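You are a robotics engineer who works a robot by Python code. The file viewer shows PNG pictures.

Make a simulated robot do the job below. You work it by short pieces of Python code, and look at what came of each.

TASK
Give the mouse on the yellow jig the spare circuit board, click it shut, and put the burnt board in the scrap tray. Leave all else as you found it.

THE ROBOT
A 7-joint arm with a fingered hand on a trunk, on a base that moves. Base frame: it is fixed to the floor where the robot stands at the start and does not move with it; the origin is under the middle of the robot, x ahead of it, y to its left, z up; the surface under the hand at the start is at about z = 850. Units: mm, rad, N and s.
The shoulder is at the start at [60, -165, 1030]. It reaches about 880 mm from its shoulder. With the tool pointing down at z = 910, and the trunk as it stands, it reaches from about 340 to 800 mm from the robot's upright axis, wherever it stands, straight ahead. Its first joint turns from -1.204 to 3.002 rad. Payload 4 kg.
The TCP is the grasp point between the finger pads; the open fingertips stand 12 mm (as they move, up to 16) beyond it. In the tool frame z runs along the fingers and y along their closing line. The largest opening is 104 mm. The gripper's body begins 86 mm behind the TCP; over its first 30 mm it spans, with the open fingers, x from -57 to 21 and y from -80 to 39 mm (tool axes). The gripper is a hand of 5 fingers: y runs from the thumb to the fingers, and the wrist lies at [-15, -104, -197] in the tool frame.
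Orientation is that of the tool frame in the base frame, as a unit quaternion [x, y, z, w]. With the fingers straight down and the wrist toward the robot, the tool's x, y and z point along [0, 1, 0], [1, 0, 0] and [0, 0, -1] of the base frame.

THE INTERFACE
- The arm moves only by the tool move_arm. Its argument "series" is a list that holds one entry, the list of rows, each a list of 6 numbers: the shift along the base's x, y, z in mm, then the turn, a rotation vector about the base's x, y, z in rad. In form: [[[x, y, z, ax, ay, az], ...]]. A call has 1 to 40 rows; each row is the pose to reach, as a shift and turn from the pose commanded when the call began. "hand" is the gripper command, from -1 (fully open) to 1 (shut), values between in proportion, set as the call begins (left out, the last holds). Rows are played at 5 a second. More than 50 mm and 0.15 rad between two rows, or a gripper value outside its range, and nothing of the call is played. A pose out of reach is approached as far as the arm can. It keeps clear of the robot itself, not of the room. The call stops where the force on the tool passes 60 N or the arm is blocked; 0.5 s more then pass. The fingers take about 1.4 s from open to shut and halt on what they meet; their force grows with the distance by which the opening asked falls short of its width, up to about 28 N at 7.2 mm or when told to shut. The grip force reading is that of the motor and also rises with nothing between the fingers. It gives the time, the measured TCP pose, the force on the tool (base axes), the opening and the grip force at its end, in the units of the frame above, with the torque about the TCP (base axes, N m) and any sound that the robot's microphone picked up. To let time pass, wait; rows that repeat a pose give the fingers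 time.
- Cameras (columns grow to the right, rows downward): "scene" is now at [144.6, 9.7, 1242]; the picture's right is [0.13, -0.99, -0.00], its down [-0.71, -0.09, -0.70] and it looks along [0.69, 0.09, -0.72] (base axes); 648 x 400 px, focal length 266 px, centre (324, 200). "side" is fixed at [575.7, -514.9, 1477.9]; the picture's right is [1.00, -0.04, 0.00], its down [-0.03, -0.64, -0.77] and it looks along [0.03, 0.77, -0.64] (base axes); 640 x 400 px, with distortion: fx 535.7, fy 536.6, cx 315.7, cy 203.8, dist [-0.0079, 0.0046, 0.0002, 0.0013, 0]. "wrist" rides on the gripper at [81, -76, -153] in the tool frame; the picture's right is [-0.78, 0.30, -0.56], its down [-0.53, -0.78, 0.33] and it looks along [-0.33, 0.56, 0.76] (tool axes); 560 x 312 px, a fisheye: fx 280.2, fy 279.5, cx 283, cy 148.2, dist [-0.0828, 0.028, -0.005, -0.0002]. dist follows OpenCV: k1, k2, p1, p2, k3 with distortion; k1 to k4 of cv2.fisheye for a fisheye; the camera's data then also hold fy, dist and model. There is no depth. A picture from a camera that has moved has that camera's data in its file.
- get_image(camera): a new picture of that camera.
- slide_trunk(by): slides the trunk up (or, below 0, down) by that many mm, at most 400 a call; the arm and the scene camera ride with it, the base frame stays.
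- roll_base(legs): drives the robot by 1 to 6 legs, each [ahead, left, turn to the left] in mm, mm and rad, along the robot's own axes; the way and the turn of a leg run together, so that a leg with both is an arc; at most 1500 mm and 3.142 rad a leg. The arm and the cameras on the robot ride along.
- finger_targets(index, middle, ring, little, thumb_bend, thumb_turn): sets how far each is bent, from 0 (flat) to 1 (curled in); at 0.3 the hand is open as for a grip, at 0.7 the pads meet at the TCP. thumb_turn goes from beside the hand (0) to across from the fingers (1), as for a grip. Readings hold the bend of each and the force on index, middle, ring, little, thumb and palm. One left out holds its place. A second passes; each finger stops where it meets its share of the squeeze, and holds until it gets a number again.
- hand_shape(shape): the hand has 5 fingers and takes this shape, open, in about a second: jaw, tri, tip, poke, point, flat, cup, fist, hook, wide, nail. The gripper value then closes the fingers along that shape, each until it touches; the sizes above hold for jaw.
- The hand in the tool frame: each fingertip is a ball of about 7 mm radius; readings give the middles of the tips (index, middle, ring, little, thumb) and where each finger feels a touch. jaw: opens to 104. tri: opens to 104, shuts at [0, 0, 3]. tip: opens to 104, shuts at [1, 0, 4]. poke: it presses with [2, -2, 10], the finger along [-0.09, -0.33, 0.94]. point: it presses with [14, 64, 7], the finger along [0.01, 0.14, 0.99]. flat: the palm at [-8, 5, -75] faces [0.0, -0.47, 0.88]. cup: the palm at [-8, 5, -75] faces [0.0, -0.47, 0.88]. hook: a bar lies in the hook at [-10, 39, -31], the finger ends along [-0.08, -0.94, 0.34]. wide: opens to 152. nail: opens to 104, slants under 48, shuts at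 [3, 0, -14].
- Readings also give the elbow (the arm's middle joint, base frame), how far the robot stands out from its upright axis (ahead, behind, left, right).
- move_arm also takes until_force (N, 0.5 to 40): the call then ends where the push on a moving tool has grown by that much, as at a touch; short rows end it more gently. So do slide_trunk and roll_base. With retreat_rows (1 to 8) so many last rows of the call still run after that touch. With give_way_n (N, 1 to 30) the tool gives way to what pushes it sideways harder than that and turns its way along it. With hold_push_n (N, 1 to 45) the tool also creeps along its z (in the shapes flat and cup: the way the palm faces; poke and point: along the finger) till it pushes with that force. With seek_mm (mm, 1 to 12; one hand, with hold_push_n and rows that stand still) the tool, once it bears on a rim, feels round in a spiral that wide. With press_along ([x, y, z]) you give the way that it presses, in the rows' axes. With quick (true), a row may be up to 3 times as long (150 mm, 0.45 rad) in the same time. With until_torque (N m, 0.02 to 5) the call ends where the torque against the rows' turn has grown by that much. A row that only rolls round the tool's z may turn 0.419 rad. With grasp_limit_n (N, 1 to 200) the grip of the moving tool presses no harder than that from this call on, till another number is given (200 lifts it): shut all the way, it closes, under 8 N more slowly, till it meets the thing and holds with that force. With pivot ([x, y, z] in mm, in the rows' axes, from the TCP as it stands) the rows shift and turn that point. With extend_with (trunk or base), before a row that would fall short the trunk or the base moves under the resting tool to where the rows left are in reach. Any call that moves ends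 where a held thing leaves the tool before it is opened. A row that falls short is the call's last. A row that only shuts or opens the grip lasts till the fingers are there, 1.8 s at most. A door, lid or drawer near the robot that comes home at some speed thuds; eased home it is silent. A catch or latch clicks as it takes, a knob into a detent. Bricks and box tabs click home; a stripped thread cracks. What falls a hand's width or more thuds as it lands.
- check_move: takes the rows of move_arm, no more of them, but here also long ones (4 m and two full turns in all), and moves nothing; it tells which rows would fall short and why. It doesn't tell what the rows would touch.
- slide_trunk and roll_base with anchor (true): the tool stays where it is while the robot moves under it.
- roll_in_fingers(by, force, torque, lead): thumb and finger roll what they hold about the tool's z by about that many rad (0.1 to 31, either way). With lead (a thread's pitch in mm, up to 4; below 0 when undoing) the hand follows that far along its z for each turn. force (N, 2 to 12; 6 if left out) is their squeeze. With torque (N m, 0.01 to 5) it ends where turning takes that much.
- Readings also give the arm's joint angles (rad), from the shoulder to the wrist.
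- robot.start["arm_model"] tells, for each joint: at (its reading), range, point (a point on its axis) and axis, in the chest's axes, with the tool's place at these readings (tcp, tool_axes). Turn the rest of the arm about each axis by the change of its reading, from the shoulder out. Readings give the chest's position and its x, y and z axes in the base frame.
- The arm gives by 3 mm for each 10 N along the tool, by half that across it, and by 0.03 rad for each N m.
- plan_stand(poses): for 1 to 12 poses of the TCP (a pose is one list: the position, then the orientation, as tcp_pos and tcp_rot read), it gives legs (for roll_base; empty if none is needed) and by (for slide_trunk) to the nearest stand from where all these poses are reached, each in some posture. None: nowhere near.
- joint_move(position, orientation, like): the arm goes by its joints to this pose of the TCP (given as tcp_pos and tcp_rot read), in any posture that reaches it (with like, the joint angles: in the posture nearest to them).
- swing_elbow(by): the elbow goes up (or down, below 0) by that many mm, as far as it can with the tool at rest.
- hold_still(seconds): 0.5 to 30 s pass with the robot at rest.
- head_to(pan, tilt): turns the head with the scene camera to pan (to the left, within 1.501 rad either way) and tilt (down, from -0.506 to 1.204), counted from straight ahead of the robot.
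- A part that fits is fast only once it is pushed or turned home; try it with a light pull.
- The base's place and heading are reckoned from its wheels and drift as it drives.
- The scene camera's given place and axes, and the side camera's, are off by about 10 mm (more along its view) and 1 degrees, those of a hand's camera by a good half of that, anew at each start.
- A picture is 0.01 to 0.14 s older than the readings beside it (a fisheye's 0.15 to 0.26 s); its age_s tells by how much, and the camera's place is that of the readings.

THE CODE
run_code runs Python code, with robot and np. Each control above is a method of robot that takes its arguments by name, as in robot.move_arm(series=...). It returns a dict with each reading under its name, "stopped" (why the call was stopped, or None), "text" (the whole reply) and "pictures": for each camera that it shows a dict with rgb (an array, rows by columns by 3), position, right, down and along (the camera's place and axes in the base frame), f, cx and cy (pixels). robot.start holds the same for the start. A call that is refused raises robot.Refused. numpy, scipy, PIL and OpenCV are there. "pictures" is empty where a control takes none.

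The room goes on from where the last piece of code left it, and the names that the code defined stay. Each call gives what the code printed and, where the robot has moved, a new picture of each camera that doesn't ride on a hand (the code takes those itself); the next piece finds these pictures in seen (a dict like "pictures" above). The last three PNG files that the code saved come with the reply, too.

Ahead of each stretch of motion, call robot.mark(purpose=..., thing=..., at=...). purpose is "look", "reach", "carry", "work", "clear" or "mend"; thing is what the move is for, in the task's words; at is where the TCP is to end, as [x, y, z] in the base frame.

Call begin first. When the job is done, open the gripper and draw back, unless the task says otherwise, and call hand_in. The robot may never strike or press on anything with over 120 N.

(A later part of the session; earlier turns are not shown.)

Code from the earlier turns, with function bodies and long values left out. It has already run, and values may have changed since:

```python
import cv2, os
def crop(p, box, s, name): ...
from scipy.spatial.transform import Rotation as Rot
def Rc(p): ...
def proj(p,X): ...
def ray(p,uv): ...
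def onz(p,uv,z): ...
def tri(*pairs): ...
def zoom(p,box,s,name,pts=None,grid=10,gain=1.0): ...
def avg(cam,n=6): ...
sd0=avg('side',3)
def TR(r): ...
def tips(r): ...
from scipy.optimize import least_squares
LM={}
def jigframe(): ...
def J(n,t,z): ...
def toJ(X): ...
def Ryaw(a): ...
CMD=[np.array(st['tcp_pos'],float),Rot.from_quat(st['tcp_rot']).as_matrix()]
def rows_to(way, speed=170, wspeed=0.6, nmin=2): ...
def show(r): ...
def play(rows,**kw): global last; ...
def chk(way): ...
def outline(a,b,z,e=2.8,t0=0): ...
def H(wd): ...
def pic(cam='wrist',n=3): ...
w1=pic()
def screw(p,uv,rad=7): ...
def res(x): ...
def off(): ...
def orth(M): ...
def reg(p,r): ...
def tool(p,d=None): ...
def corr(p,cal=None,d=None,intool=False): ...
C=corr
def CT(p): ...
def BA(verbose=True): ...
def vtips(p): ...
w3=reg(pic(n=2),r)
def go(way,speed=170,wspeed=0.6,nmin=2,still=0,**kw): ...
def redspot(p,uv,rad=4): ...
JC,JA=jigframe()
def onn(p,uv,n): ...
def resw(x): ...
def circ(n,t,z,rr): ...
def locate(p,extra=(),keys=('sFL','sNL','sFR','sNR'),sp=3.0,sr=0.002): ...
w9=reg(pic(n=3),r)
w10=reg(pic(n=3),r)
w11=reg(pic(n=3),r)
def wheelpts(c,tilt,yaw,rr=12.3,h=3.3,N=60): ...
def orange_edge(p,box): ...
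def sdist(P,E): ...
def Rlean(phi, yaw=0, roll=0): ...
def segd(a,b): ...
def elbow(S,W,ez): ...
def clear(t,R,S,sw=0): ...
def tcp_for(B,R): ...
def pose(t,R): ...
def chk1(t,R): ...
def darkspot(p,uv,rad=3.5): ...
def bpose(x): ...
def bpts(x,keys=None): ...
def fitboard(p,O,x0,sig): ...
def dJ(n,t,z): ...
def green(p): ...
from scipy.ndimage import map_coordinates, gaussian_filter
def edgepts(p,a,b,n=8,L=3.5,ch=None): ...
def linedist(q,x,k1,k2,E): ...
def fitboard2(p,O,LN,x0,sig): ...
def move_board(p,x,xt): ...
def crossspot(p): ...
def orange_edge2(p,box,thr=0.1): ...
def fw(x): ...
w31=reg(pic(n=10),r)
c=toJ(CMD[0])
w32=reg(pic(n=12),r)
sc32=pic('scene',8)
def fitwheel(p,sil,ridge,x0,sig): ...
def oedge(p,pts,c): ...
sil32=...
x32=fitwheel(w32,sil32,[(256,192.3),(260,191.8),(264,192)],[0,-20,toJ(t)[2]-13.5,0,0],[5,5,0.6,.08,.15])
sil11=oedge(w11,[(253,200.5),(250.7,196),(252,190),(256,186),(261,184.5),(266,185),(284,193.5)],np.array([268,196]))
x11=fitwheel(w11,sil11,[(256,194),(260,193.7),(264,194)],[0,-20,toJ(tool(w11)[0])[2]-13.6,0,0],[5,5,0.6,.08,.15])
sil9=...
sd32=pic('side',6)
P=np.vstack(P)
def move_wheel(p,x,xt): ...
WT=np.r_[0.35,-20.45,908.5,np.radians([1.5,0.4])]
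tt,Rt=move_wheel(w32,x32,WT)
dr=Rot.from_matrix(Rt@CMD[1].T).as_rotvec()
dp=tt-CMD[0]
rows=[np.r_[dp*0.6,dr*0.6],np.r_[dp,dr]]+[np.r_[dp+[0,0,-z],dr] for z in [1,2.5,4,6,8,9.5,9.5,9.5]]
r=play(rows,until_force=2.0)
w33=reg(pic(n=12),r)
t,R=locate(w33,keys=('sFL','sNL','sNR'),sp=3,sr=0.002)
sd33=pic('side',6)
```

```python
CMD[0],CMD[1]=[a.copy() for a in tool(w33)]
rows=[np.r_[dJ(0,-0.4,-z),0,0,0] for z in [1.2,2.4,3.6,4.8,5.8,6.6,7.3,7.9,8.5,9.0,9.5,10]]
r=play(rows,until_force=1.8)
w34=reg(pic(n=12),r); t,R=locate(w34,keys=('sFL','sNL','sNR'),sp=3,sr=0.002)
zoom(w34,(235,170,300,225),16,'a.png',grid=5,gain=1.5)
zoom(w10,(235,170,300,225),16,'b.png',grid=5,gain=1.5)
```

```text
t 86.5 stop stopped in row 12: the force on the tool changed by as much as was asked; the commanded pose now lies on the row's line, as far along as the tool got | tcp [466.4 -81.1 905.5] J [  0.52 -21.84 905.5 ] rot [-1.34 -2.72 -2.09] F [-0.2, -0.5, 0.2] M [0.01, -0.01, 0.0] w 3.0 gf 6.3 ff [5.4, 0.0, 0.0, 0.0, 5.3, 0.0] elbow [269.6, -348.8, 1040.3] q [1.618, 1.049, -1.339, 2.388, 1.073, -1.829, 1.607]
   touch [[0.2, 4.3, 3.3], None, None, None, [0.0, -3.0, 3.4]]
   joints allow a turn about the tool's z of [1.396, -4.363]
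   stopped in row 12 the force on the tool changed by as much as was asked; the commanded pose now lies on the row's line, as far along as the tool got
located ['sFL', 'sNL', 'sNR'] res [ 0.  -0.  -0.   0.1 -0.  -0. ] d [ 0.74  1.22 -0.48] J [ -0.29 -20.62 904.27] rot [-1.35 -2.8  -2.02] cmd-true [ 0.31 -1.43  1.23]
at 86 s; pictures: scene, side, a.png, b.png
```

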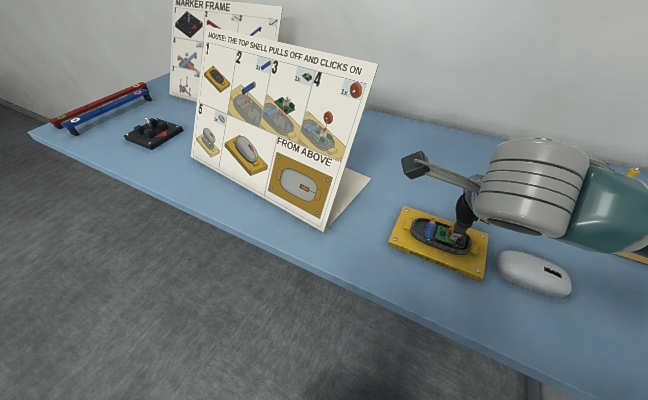

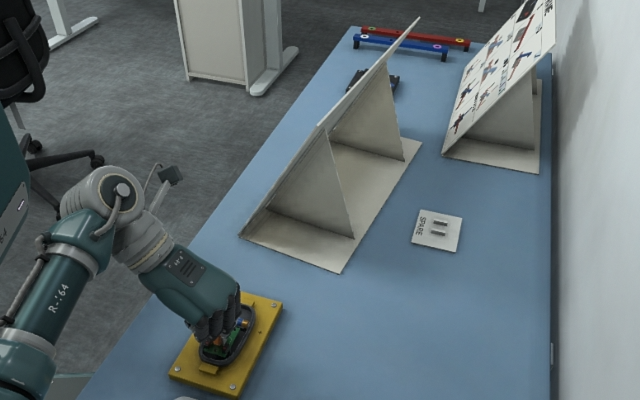

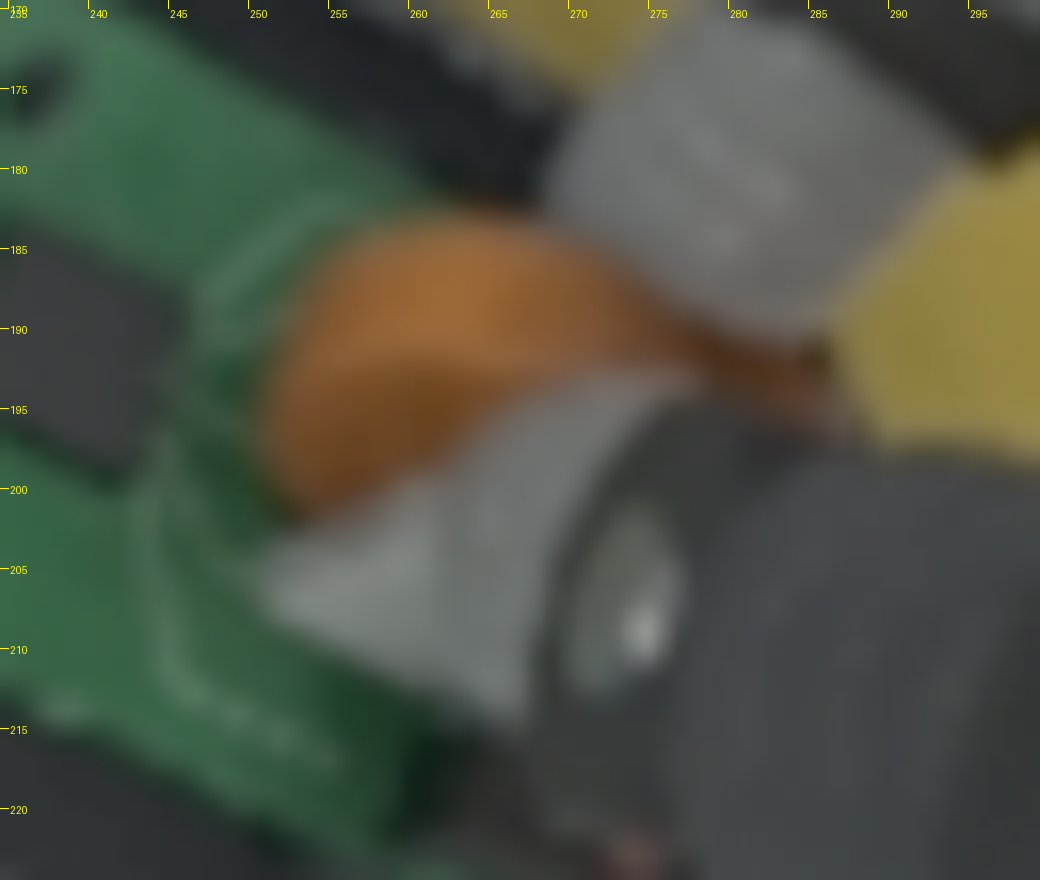

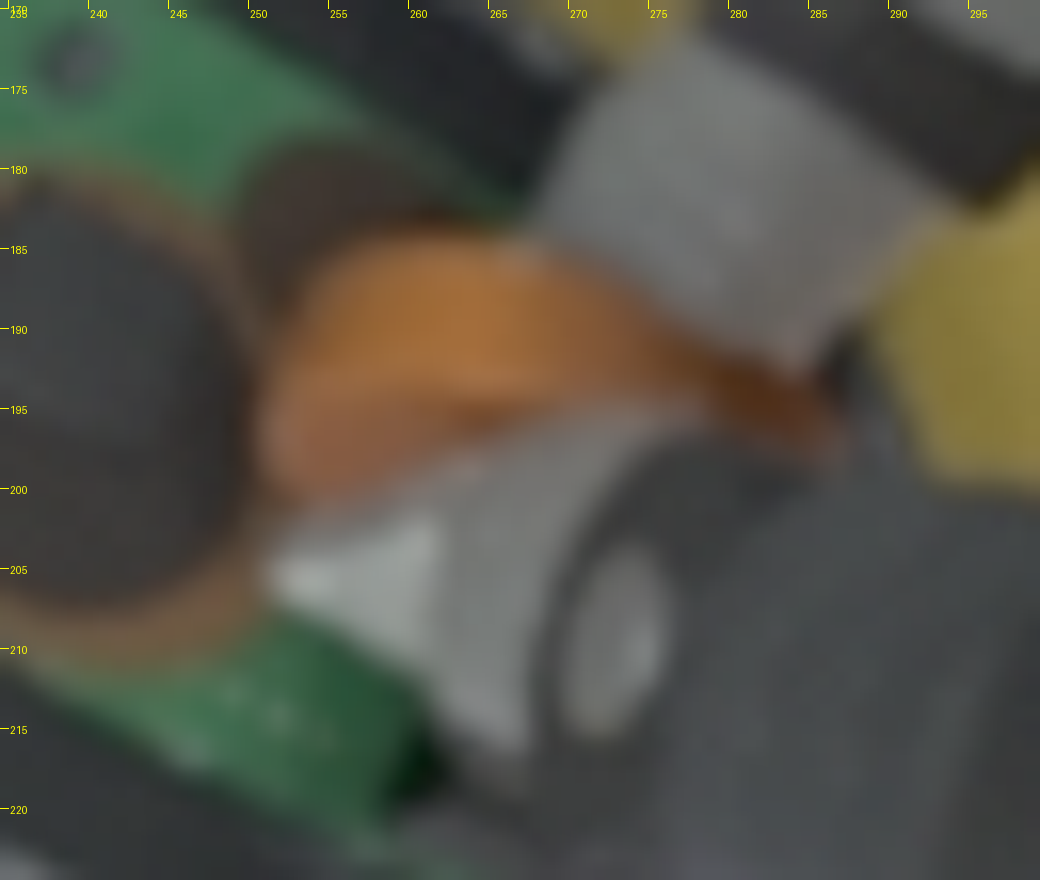

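```python
CMD[0],CMD[1]=[a.copy() for a in tool(w34)]
robot.mark(purpose='clear',thing='scroll wheel',at=J(0,-20,915).round(0).tolist())
r=play([[0]*6,[0]*6,[0,0,2,0,0,0],[0,0,6,0,0,0],[0,0,9,0,0,0],[0,0,9,0,0,0],[0,0,9,0,0,0]],hand=H(45))
w35=reg(pic(n=12),r); t,R=locate(w35,keys=('sFL','sNL','sNR'),sp=3,sr=0.002)
P,_=wheelpts(J(0.35,-20.45,890.8),0.02,0,12.15,3.2); P=np.vstack(P)
zoom(w35,(225,165,300,235),14,'a.png',grid=5,gain=1.5,pts=proj(C(w35),P[::2]))
sd35=pic('side',6); zoom(sd35,(195,310,245,360),20,'c.png',grid=5,gain=1.8,pts=proj(C(sd35),P[::2]))
```

```text
t 89.2 stop None | tcp [465.6 -81.8 913. ] J [  0.03 -22.78 913.  ] rot [-1.37 -2.88 -1.93] F [0.4, -0.1, 0.3] M [0.0, 0.02, 0.01] w 44.8 gf 0.0 ff [0.0, 0.0, 0.0, 0.0, 0.0, 0.1] elbow [265.3, -349.6, 1043.9] q [1.634, 1.045, -1.325, 2.381, 1.096, -1.84, 1.599]
   mean force [-0.36, 0.34, 0.25]
   joints allow a turn about the tool's z of [1.745, -4.363]
located ['sFL', 'sNL', 'sNR'] res [-0.   0.1 -0.1 -0.   0.1 -0.1] d [ 0.45  1.88 -0.16] J [ -0.03 -20.72 912.8 ] rot [-1.43 -2.89 -1.92] cmd-true [-0.21  0.19  0.47]
at 89 s; pictures: scene, side, a.png, c.png
```

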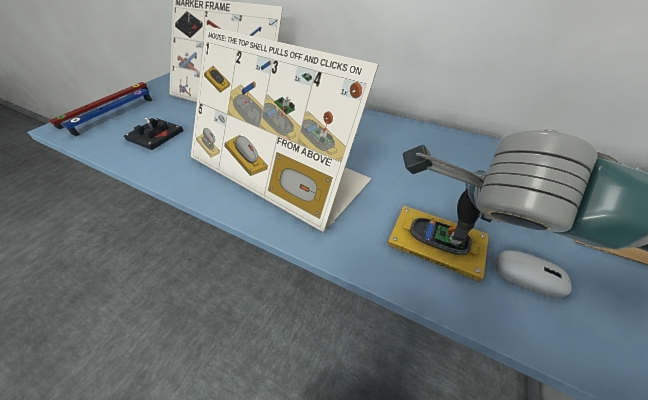

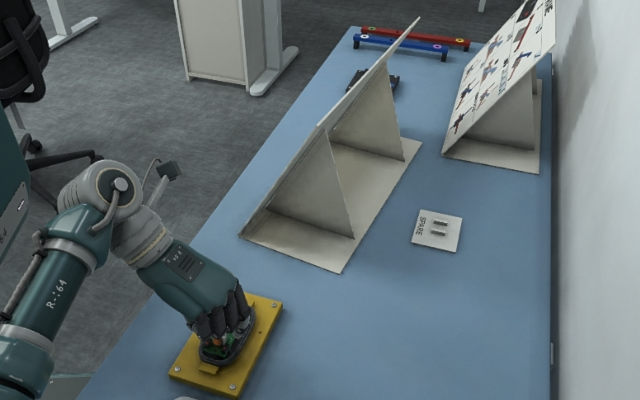

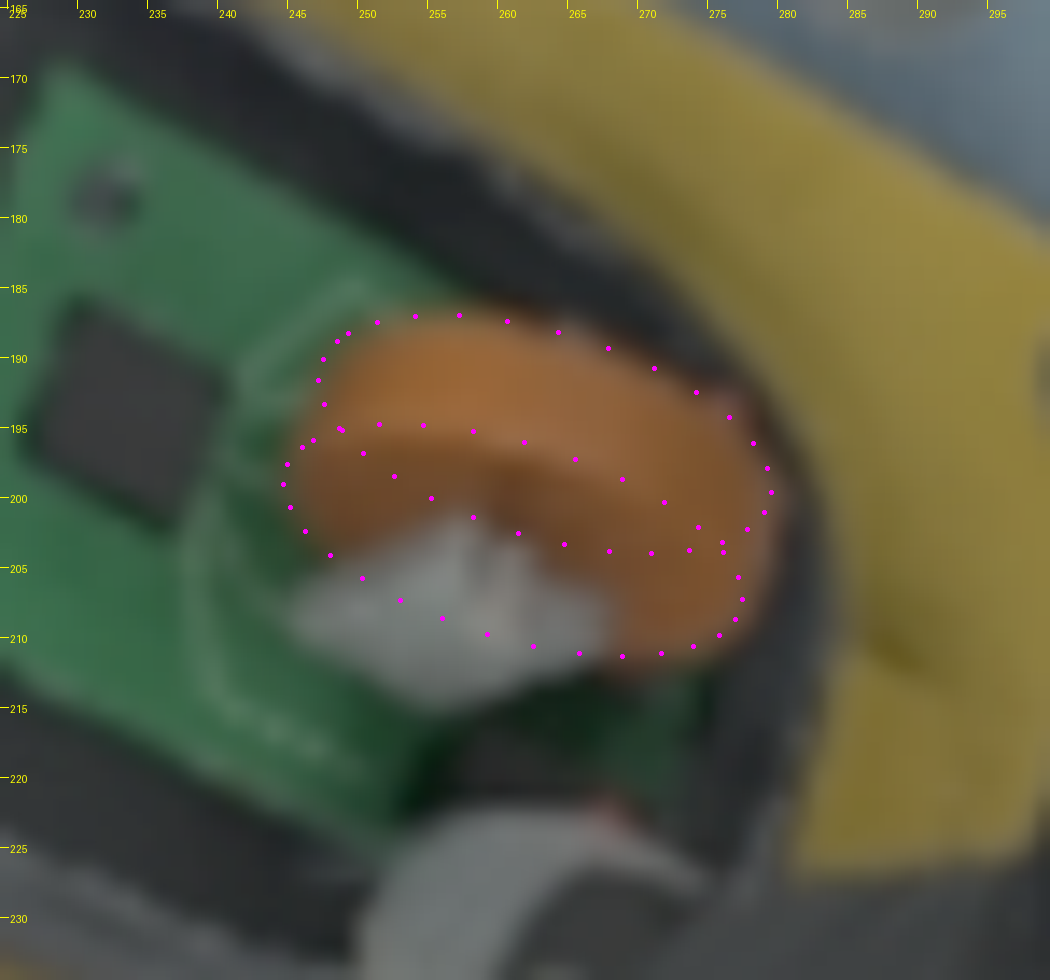

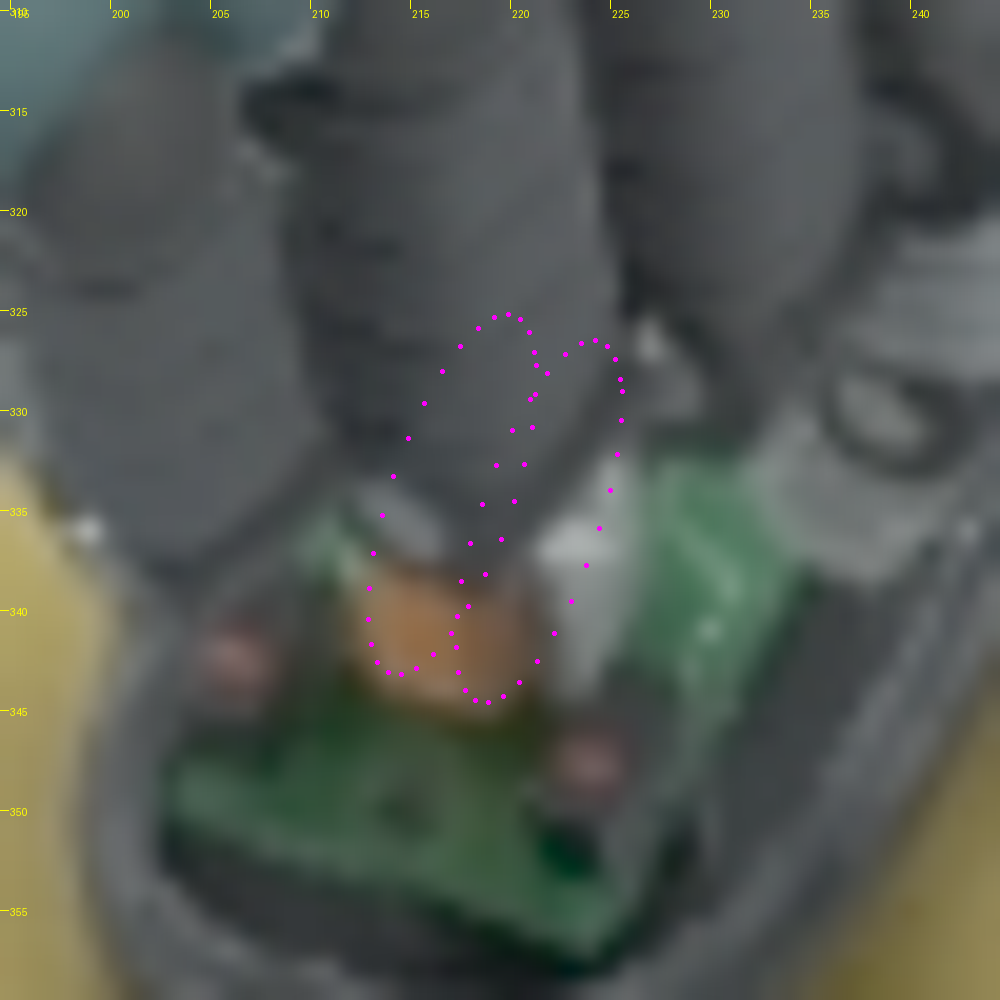

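```python
CMD[0],CMD[1]=[a.copy() for a in tool(w35)]
robot.mark(purpose='reach',thing='top shell of the mouse',at=J(0,-150,862).round(0).tolist())
r=go([(J(0,-35,928),None),(J(0,-110,928),Ryaw(JA)),(J(0,-150,915),None)],speed=140,hand=H(90))
r=robot.hand_shape(shape='tri'); show(r); last=r; print(r['fingertips'])
w36=reg(pic(n=12),r); t,R=locate(w36,sp=3,sr=0.002)
zoom(w36,(0,0,560,312),2,'a.png',grid=20)
zoom(w36,(165,140,315,270),7,'b.png',grid=10,gain=1.2)
zoom(w1,(165,140,315,270),7,'c.png',grid=10,gain=1.2)
```

```text
t 90.8 stop None | tcp [ 418.6 -202.2  916.6] J [   0.25 -152.03  916.6 ] rot [0.19 0.13 0.07] F [-0.9, 0.3, -0.3] M [-0.02, 0.0, 0.01] w 90.9 gf 0.1 ff [0.0, 0.0, 0.0, 0.0, 0.0, 0.0] elbow [106.1, -403.0, 1032.0] q [1.588, 1.553, -1.222, 2.416, 1.237, -1.585, 1.183]
   joints allow a turn about the tool's z of [0.524, -4.014]
t 91.7 stop None | tcp [ 418.7 -202.3  916.6] J [   0.38 -152.09  916.6 ] rot [ 0.16 -0.03  0.07] F [-0.3, 0.2, 0.0] M [-0.01, -0.01, -0.02] w 94.8 gf 0.1 ff [0.0, 0.0, 0.0, 0.0, 0.0, 0.1] elbow [106.1, -403.0, 1032.0] q [1.588, 1.553, -1.222, 2.416, 1.237, -1.585, 1.185]
[[7.8, 57.0, 3.2], [-10.1, 52.1, 3.3], [-25.3, -6.5, -55.9], [-36.2, -9.3, -61.9], [0.7, -59.1, 1.7]]
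located ['sFL', 'sNL', 'sFR', 'sNR'] res [ 0.9  0.8 -0.7 -0.1  0.1 -0.5 -0.1  0.1] d [ 0.25  1.24 -2.32] J [  -0.45 -150.38  914.53] rot [ 0.01  0.12 -0.02] cmd-true [0.56 0.19 0.47]
at 98 s; pictures: scene, side, a.png, b.png, c.png
```

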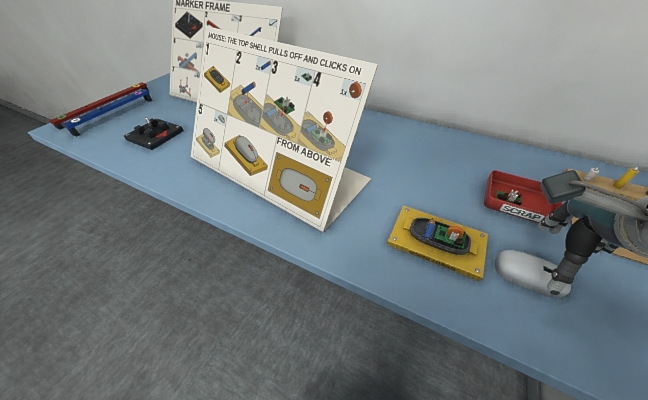

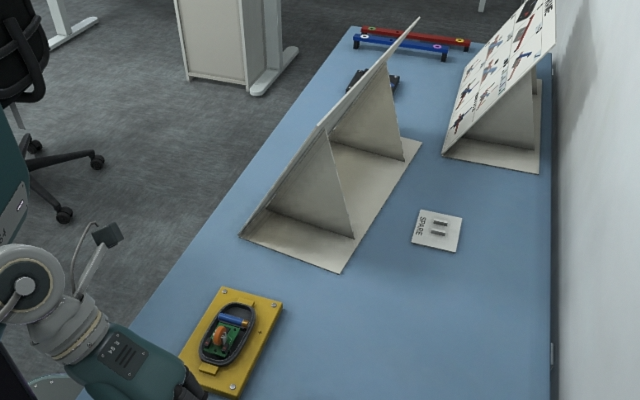

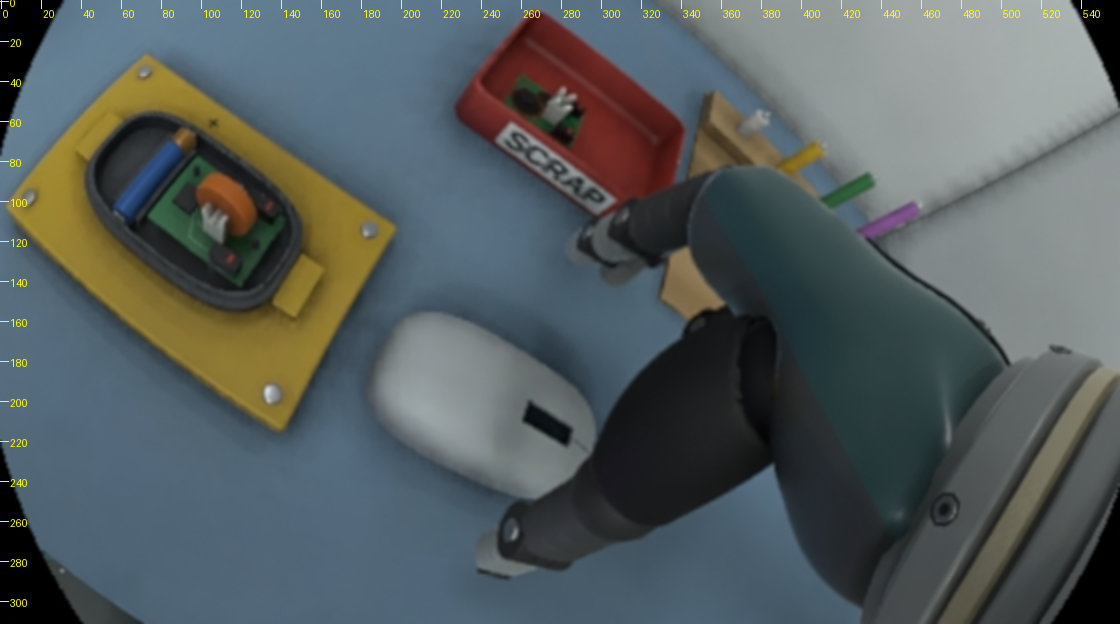

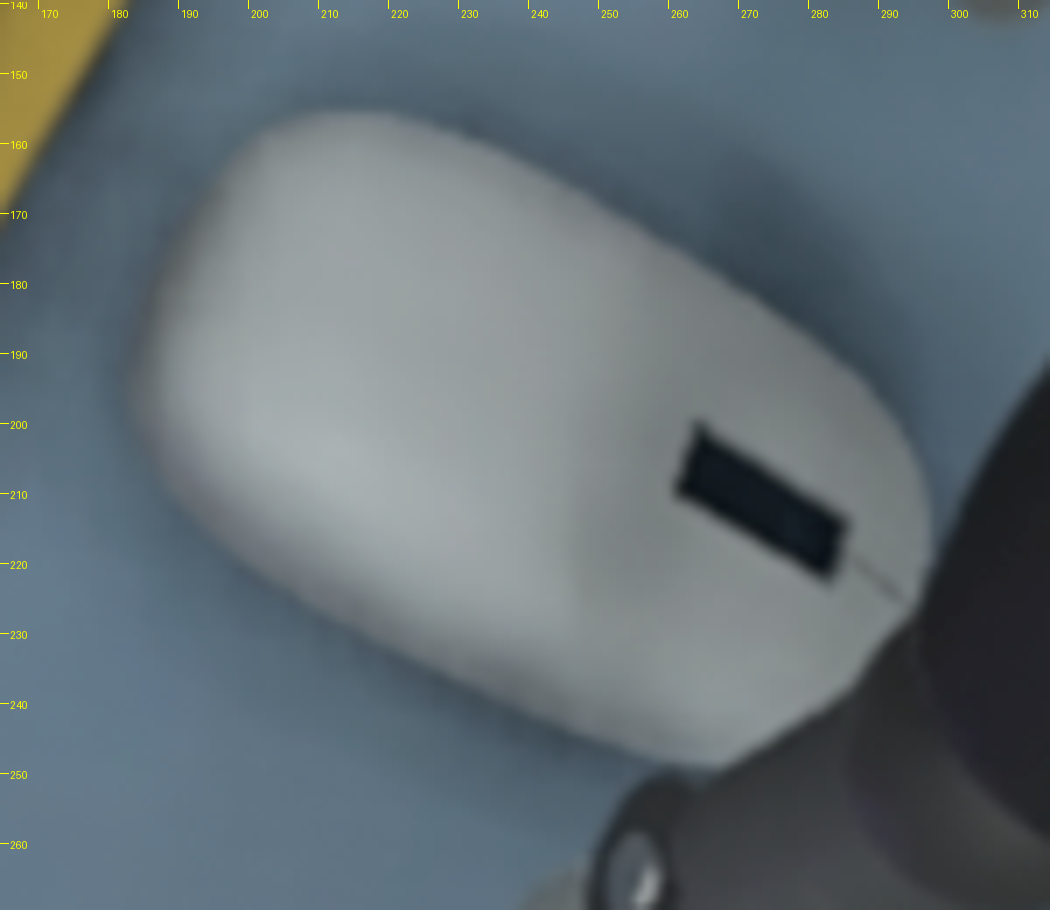

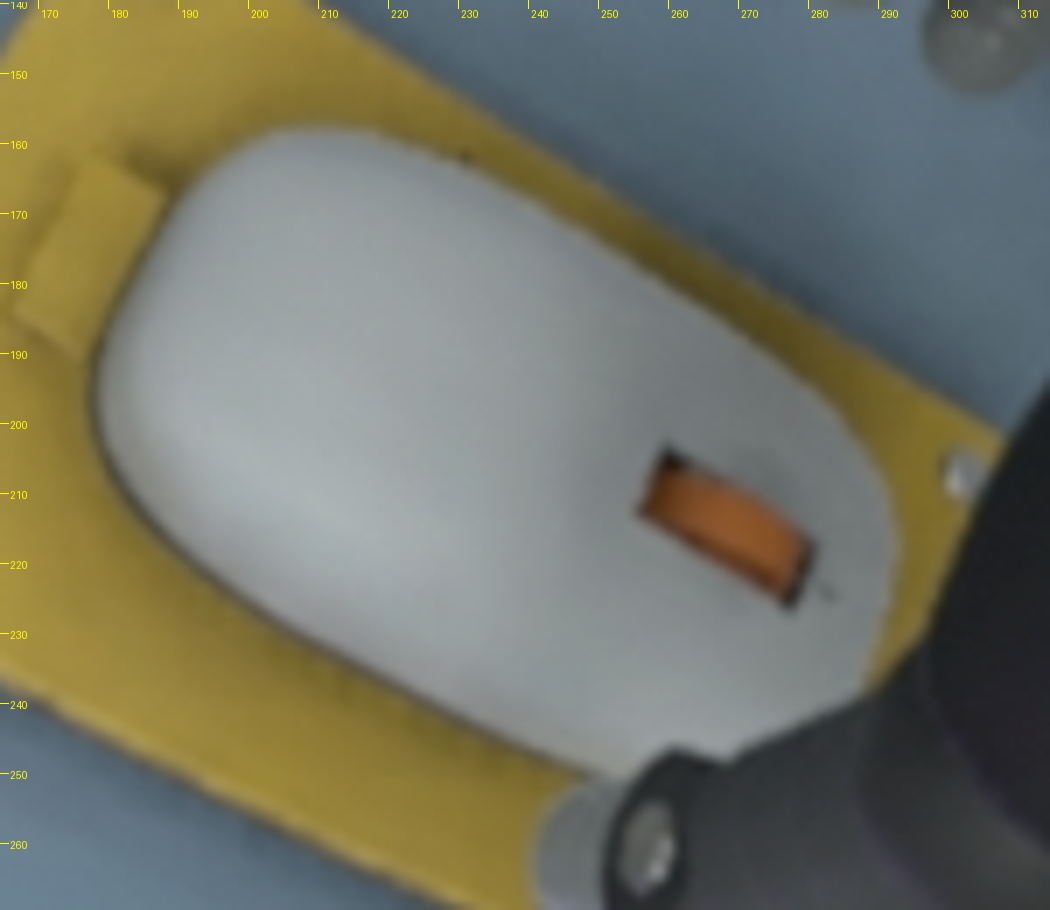

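```python
w36['d']=np.zeros(6); t,R=locate(w36,keys=('sFL','sFR','sNR'),sp=3,sr=0.002)
def shellpts(g,nu=72,nv=12):
    a,b,e,h,ev,sk=g; out=[]
    th=np.linspace(0,2*np.pi,nu,endpoint=False); cx=np.sign(np.cos(th))*abs(np.cos(th))**(2/e); sy=np.sign(np.sin(th))*abs(np.sin(th))**(2/e)
    for ph in np.linspace(0,np.pi/2*0.97,nv):
        s_=np.cos(ph)**(2/ev); z=np.sin(ph)**(2/ev); y=b*s_*sy
        out.append(np.stack([a*s_*cx,y,h*z*(1+sk*y/b)],1))
    return np.vstack(out)
def sil_edge(p,pts,L=2.5,sign=0):
    # refine rough outline points along their normals; the shell is grey and brighter than what lies round it
    a=p['rgb'].astype(float); ch=gaussian_filter(a[...,2] if sign==0 else a[...,0],0.6); pts=np.array(pts,float); out=[]
    for i,q in enumerate(pts):
        tg=pts[min(i+1,len(pts)-1)]-pts[max(i-1,0)]; tg/=np.linalg.norm(tg); d=np.array([tg[1],-tg[0]])
        if d@(q-pts.mean(0))<0: d=-d
        s=np.linspace(-L,L,51); Pq=q+np.outer(s,d); g=map_coordinates(ch,[Pq[:,1],Pq[:,0]],order=3); gr=np.clip(-np.gradient(g),0,None); wt=np.clip(gr-0.6*gr.max(),0,None)
        out.append(q+d*(s*wt).sum()/max(wt.sum(),1e-9))
    return np.array(out)
E1=sil_edge(w1,[(243,247),(230,241),(212,231.6),(200,224.7),(190,216.7),(183,208.5),(178.8,197),(181,184),(187,171),(194,162.5),(203,158),(213,157),(224,159.7),(240,167.3),(256,177),(270,186),(282,195.5),(290,207),(293,218),(291,230)])
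E3=sil_edge(w3,[(248,226),(235,219),(222,210),(211,198.5),(205,188),(203,177),(206,164),(213,150),(222,137.5),(233,130),(245,127.7),(258,129.5),(270,134),(277,138)])
Es=sil_edge(sd0,[(197.3,352),(196.7,343),(199,333),(205,321),(212,309),(219,300),(227,295.7),(235,294.8),(244,297),(251,302),(255,310),(254.5,319),(250,331),(243,343),(236,354),(229,361.3),(220,364),(211,362.5),(202,358.5)])
slot1=[(259.7,202.5),(255.2,212.5),(281.3,216.7),(277.6,226.8)]
slot36=[(264.2,199.3),(260.4,209.8),(286.2,213.5),(283,223.5)]
def spose(x): return J(*x[:3]), Rot.from_euler('z',JA).as_matrix()@Rot.from_rotvec(x[3:6]).as_matrix()
def sworld(x,Pl):
    o,Rb=spose(x); return o+Pl@Rb.T
def fg(y):
    Pl=shellpts(y[:6]); X=sworld(np.r_[y[6:9],0,0,0],Pl)
    return np.r_[sdist(proj(C(w1),X),E1),sdist(proj(C(w3),X),E3),sdist(proj(C(sd0),X),Es)*1.3,y[6]/0.3,(y[8]-874.5)/1]
s=least_squares(fg,[29.5,52.5,3.2,27,2.5,0.05,0,0,874.5],x_scale=[1,1,.1,1,.1,.02,1,1,1]); print(s.x,np.abs(s.fun).mean(),s.fun.round(1))
SG=s.x[:6]; SX0=np.r_[s.x[6:9],0,0,0]; SP=shellpts(SG)
SL=np.array([toJ(onz(C(w1),uv,z)) for uv,z in zip(slot1,[900.2,900.2,896.8,896.8])])-SX0[:3]; print(SL)
E36=sil_edge(w36,[(258,247.7),(245,243.7),(230,237),(215,229.5),(202,222),(192,213.5),(186,204),(184,194),(186.5,182),(192,170),(199,160.5),(207,156),(216,155),(228,157.7),(243,164.7),(258,173),(272,182),(284,191),(292,199.5),(296.5,209),(297.5,217)],sign=1)
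def fitshell(p,E,slots,x0,sig):
    x0=np.array(x0,float); q=C(p)
    def f(x): return np.r_[sdist(proj(q,sworld(x,SP)),E)/0.5,np.concatenate([(proj(q,sworld(x,SL[i:i+1]))[0]-uv)/0.5 for i,uv in slots]),(x-x0)/sig]
    s=least_squares(f,x0,x_scale=[1,1,1,.02,.02,.02]); cov=np.linalg.inv(s.jac.T@s.jac); sd_=np.sqrt(np.diag(cov))
    print('shell',s.x[:3],np.degrees(s.x[3:]),'sd',sd_[:3],np.degrees(sd_[3:]),'res',(s.fun[:-6]*.5).round(1)); return s.x
x36=fitshell(w36,E36,list(enumerate(slot36)),[0,-151,850,0,0,0],[5,5,1.5,.01,.01,.1])
sd36=pic('side',5)
zoom(sd36,(190,295,265,375),12,'a.png',grid=5,gain=1.3)
zoom(w36,(165,140,315,270),7,'b.png',grid=10,gain=1.2,pts=np.vstack([proj(C(w36),sworld(x36,SP[:72])),proj(C(w36),sworld(x36,SL)),E36]))
zoom(w36,(60,65,160,160),11,'c.png',grid=10,gain=1.4)
```

```text
located ['sFL', 'sFR', 'sNR'] res [ 0.4  0.4  0.1 -0.6 -0.3  0.4] d [ 0.6   1.1  -3.48] J [  -0.07 -150.38  913.38] rot [-0.03  0.02 -0.04] cmd-true [0.21 0.32 1.62]
[ 29.38  52.2    3.26  21.75   4.86   0.05   0.15  -0.3  873.75] 0.2032299284761027 [-0.1  0.  -0.2 -0.1 -0.3 -0.2 -0.3 -0.3 -0.4  0.   0.1 -0.1 -0.1  0.6  0.3  0.1  0.2 -0.2  0.2 -0.   0.1  0.1  0.1  0.1  0.2  0.6 -0.   0.  -0.1  0.  -0.2
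 -0.2 -0.2 -0.1 -0.3 -0.2 -0.5 -0.2  0.  -0.1 -0.   0.   0.2  0.4  0.2 -0.1  0.2 -0.   0.2  0.2  0.5 -0.  -0.3  0.5 -0.8]
[[  5.34  -7.63  26.45]
 [ -4.22  -7.13  26.45]
 [  5.11 -32.31  23.05]
 [ -4.71 -32.13  23.05]]
shell [   3.83 -153.53  845.03] [-0.08 -0.02  0.39] sd [0.24 0.21 0.48] [0.43 0.46 0.36] res [ 0.2  0.   0.2  0.3  0.7  0.7 -1.  -1.5 -0.8 -0.5  0.7  0.3  0.1 -0.2  0.2  0.2  0.5  0.2 -0.1 -0.7  0.1  1.   0.4  0.5 -0.2  0.3  0.   0.   0.1]
at 101 s; pictures: a.png, b.png, c.png
```

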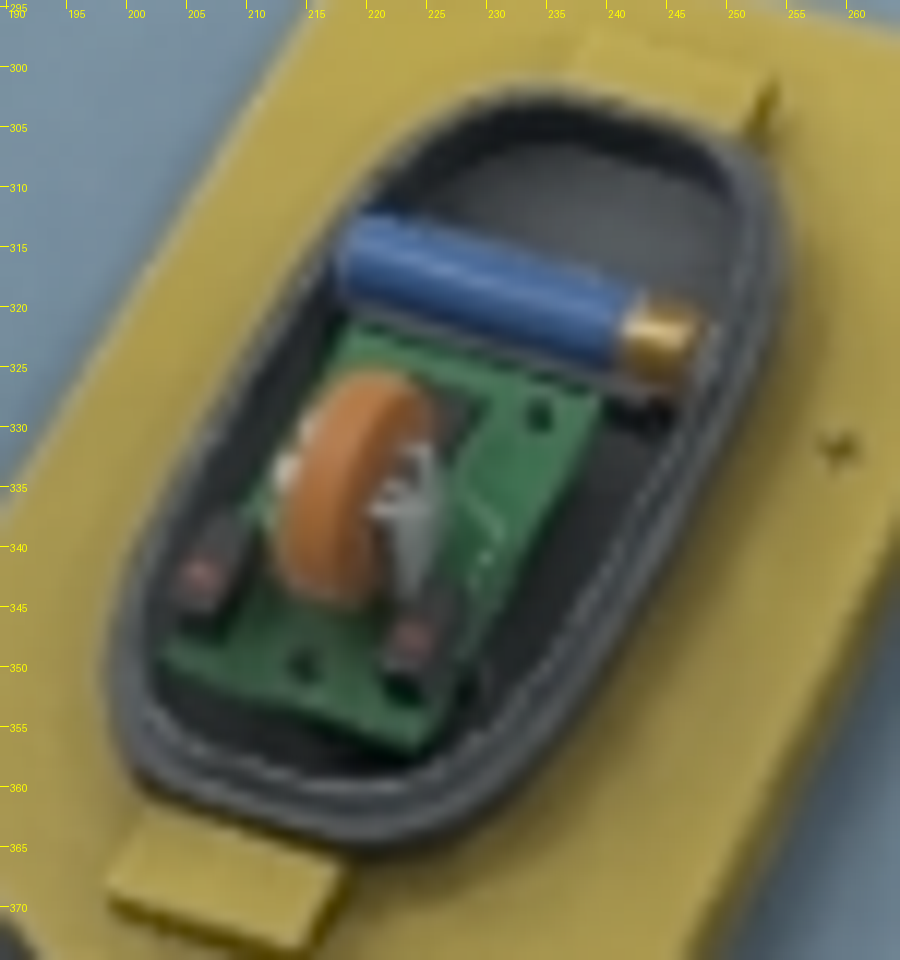

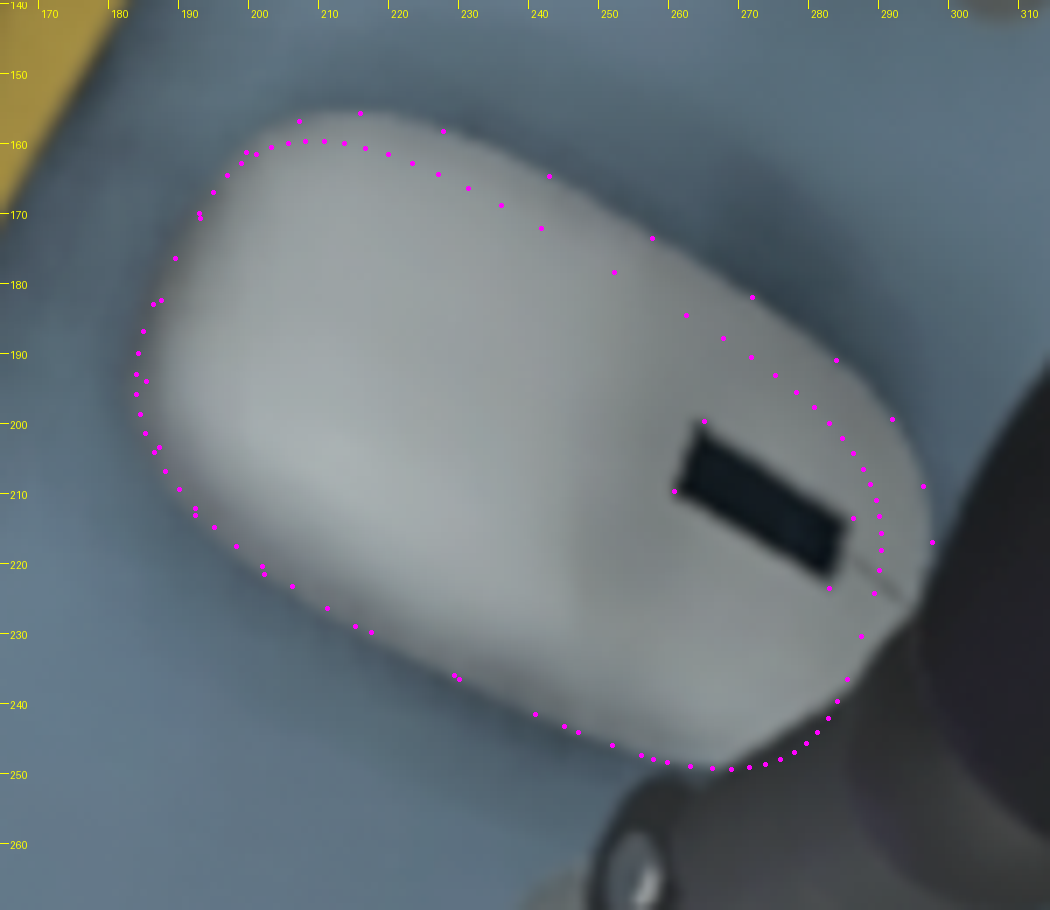

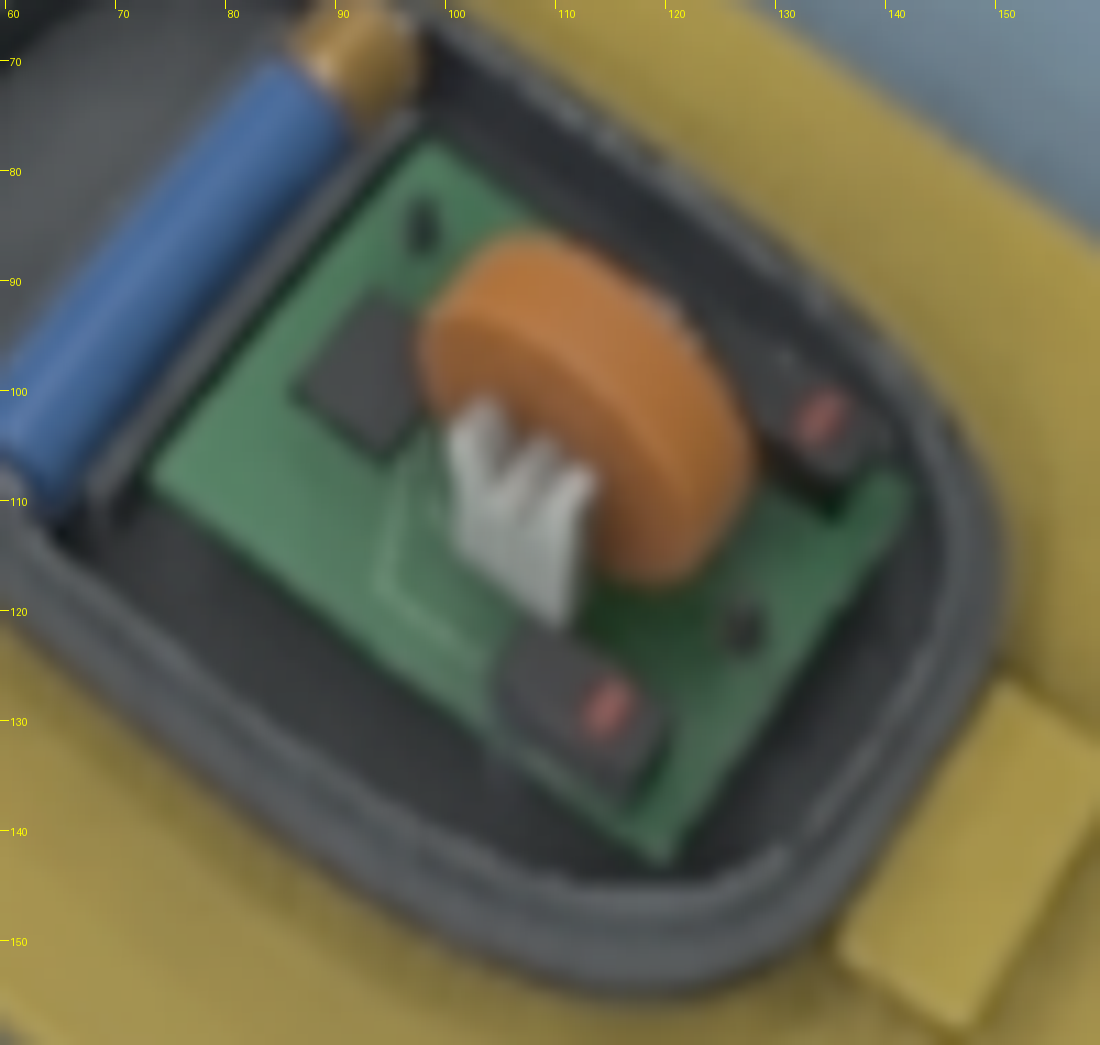

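```python
ps=[robot.get_image(camera='wrist')['pictures']['wrist'] for _ in range(3)]
print([p['position'] for p in ps],w36['position'])
w37=reg(pic(n=6),last)
print(np.abs(cv2.GaussianBlur(w37['rgb'],(0,0),1).astype(int)-cv2.GaussianBlur(w36['rgb'],(0,0),1)).mean())
O=[('sFL',screw(w37,(71.7,35.7),4.8)),('sFR',screw(w37,(184,115),6)),('sNR',screw(w37,(135.7,196.7),7.5)),('cross',darkspot(w37,(106.3,61),4.5)),('sNL',screw(w37,(14,98.3),4.8))]
print(O,w36['O'])
t,R=locate(w37,O,keys=(),sp=3,sr=0.002)
x37=fitshell(w37,E36,list(enumerate(slot36)),[0,-151,849.5,0,0,0],[5,5,0.3,.01,.01,.1])
zoom(w37,(0,15,210,225),5,'a.png',grid=20,pts=proj(C(w37),[LM[k] for k,_ in O]))
```

```text
[array([ 376.3,  -98.3, 1069.9]), array([ 376.3,  -98.3, 1069.9]), array([ 376.3,  -98.3, 1069.9])] [ 376.3  -98.3 1069.9]
0.46827113858363856
[('sFL', (np.float64(71.83), np.float64(35.22))), ('sFR', (np.float64(184.31), np.float64(114.39))), ('sNR', (np.float64(135.68), np.float64(196.42))), ('cross', (np.float64(106.07), np.float64(61.4))), ('sNL', (np.float64(13.9), np.float64(98.38)))] [('sFL', (np.float64(70.34), np.float64(33.49))), ('sFR', (np.float64(184.33), np.float64(114.37))), ('sNR', (np.float64(135.67), np.float64(196.43)))]
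located ['sFL', 'sFR', 'sNR', 'cross', 'sNL'] res [-0.1  0.1 -0.1  0.1  0.  -0.1  0.2 -0.2 -0.1  0.1] d [-0.17  1.35 -0.88] J [  -0.88 -150.43  915.98] rot [ 0.1  -0.01  0.06] cmd-true [ 0.97  0.08 -0.98]
shell [   2.49 -153.06  848.86] [0.15 0.19 0.47] sd [0.17 0.17 0.26] [0.43 0.45 0.36] res [-0.1 -0.2 -0.   0.1  0.5  0.5 -1.2 -1.8 -1.  -0.7  0.4  0.  -0.2 -0.5  0.   0.   0.4  0.  -0.3 -0.9 -0.2  1.2  0.4  0.8 -0.1  0.6  0.1  0.3  0.3]
at 107 s; pictures: a.png
```

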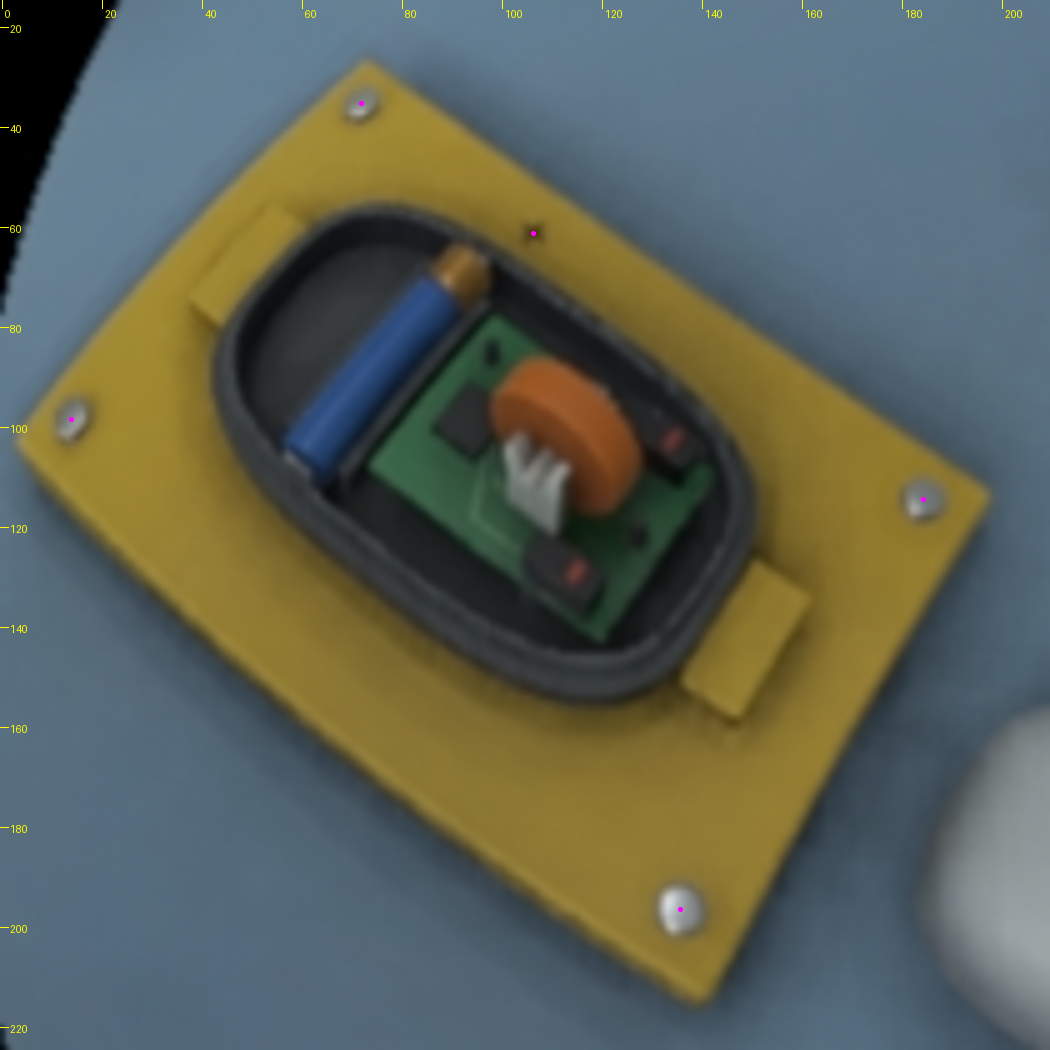

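```python
CMD[0],CMD[1]=[a.copy() for a in tool(w37)]
r=go([(J(2.2,-152.5,872),Ryaw(JA+0.007)),(J(2.2,-152.5,862.3),None)],speed=70,hand=H(74))
r=play([[0]*6]*4,hand=1.0,grasp_limit_n=200)
print(r['fingertips'])
w38=reg(pic(n=2),r); t,R=locate(w38,sp=3,sr=0.002)
zoom(w38,(180,105,345,260),6.5,'a.png',grid=10,gain=1.2)
zoom(w3,(180,105,345,260),6.5,'b.png',grid=10,gain=1.2)
```

```text
t 110.6 stop None | tcp [ 421.7 -204.8  862.5] J [   4.09 -153.32  862.5 ] rot [ 0.16 -0.03  0.07] F [-0.5, 0.2, 2.8] M [0.0, -0.06, -0.01] w 72.3 gf 0.2 ff [0.0, 1.2, 0.0, 0.1, 0.9, 0.0] elbow [93.8, -403.8, 1028.3] q [1.459, 1.597, -1.319, 2.445, 1.068, -1.435, 1.237]
   touch [None, [-11.7, 41.8, 11.5], None, None, [3.8, -46.2, 12.3]]
   joints allow a turn about the tool's z of [1.745, -4.189]
t 112.5 stop None | tcp [ 421.4 -204.7  862.3] J [   3.77 -153.33  862.3 ] rot [0.25 0.03 0.07] F [-0.5, 0.2, 1.1] M [-0.01, -0.05, 0.04] w 46.3 gf 28.1 ff [14.7, 13.6, 0.0, 0.0, 27.5, 0.0] elbow [91.0, -403.2, 1030.2] q [1.459, 1.597, -1.319, 2.445, 1.07, -1.435, 1.237]
   mean force [0.2, 0.01, 1.62]
   touch [[9.1, 29.8, 3.9], [-9.3, 28.7, 3.9], None, None, [0.4, -29.2, 2.9]]
   joints allow a turn about the tool's z of [1.745, -4.189]
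[[8.3, 33.1, 3.9], [-9.8, 32.6, 3.7], [-24.7, -6.5, -62.5], [-36.1, -6.6, -67.9], [0.0, -33.0, 3.0]]
located ['sFR'] res [-0.  0.] d [-0.53  1.27 -0.7 ] J [   2.34 -152.01  860.92] rot [0.15 0.01 0.08] cmd-true [-0.31 -0.4   1.38]
at 112 s; pictures: scene, side, a.png, b.png
```

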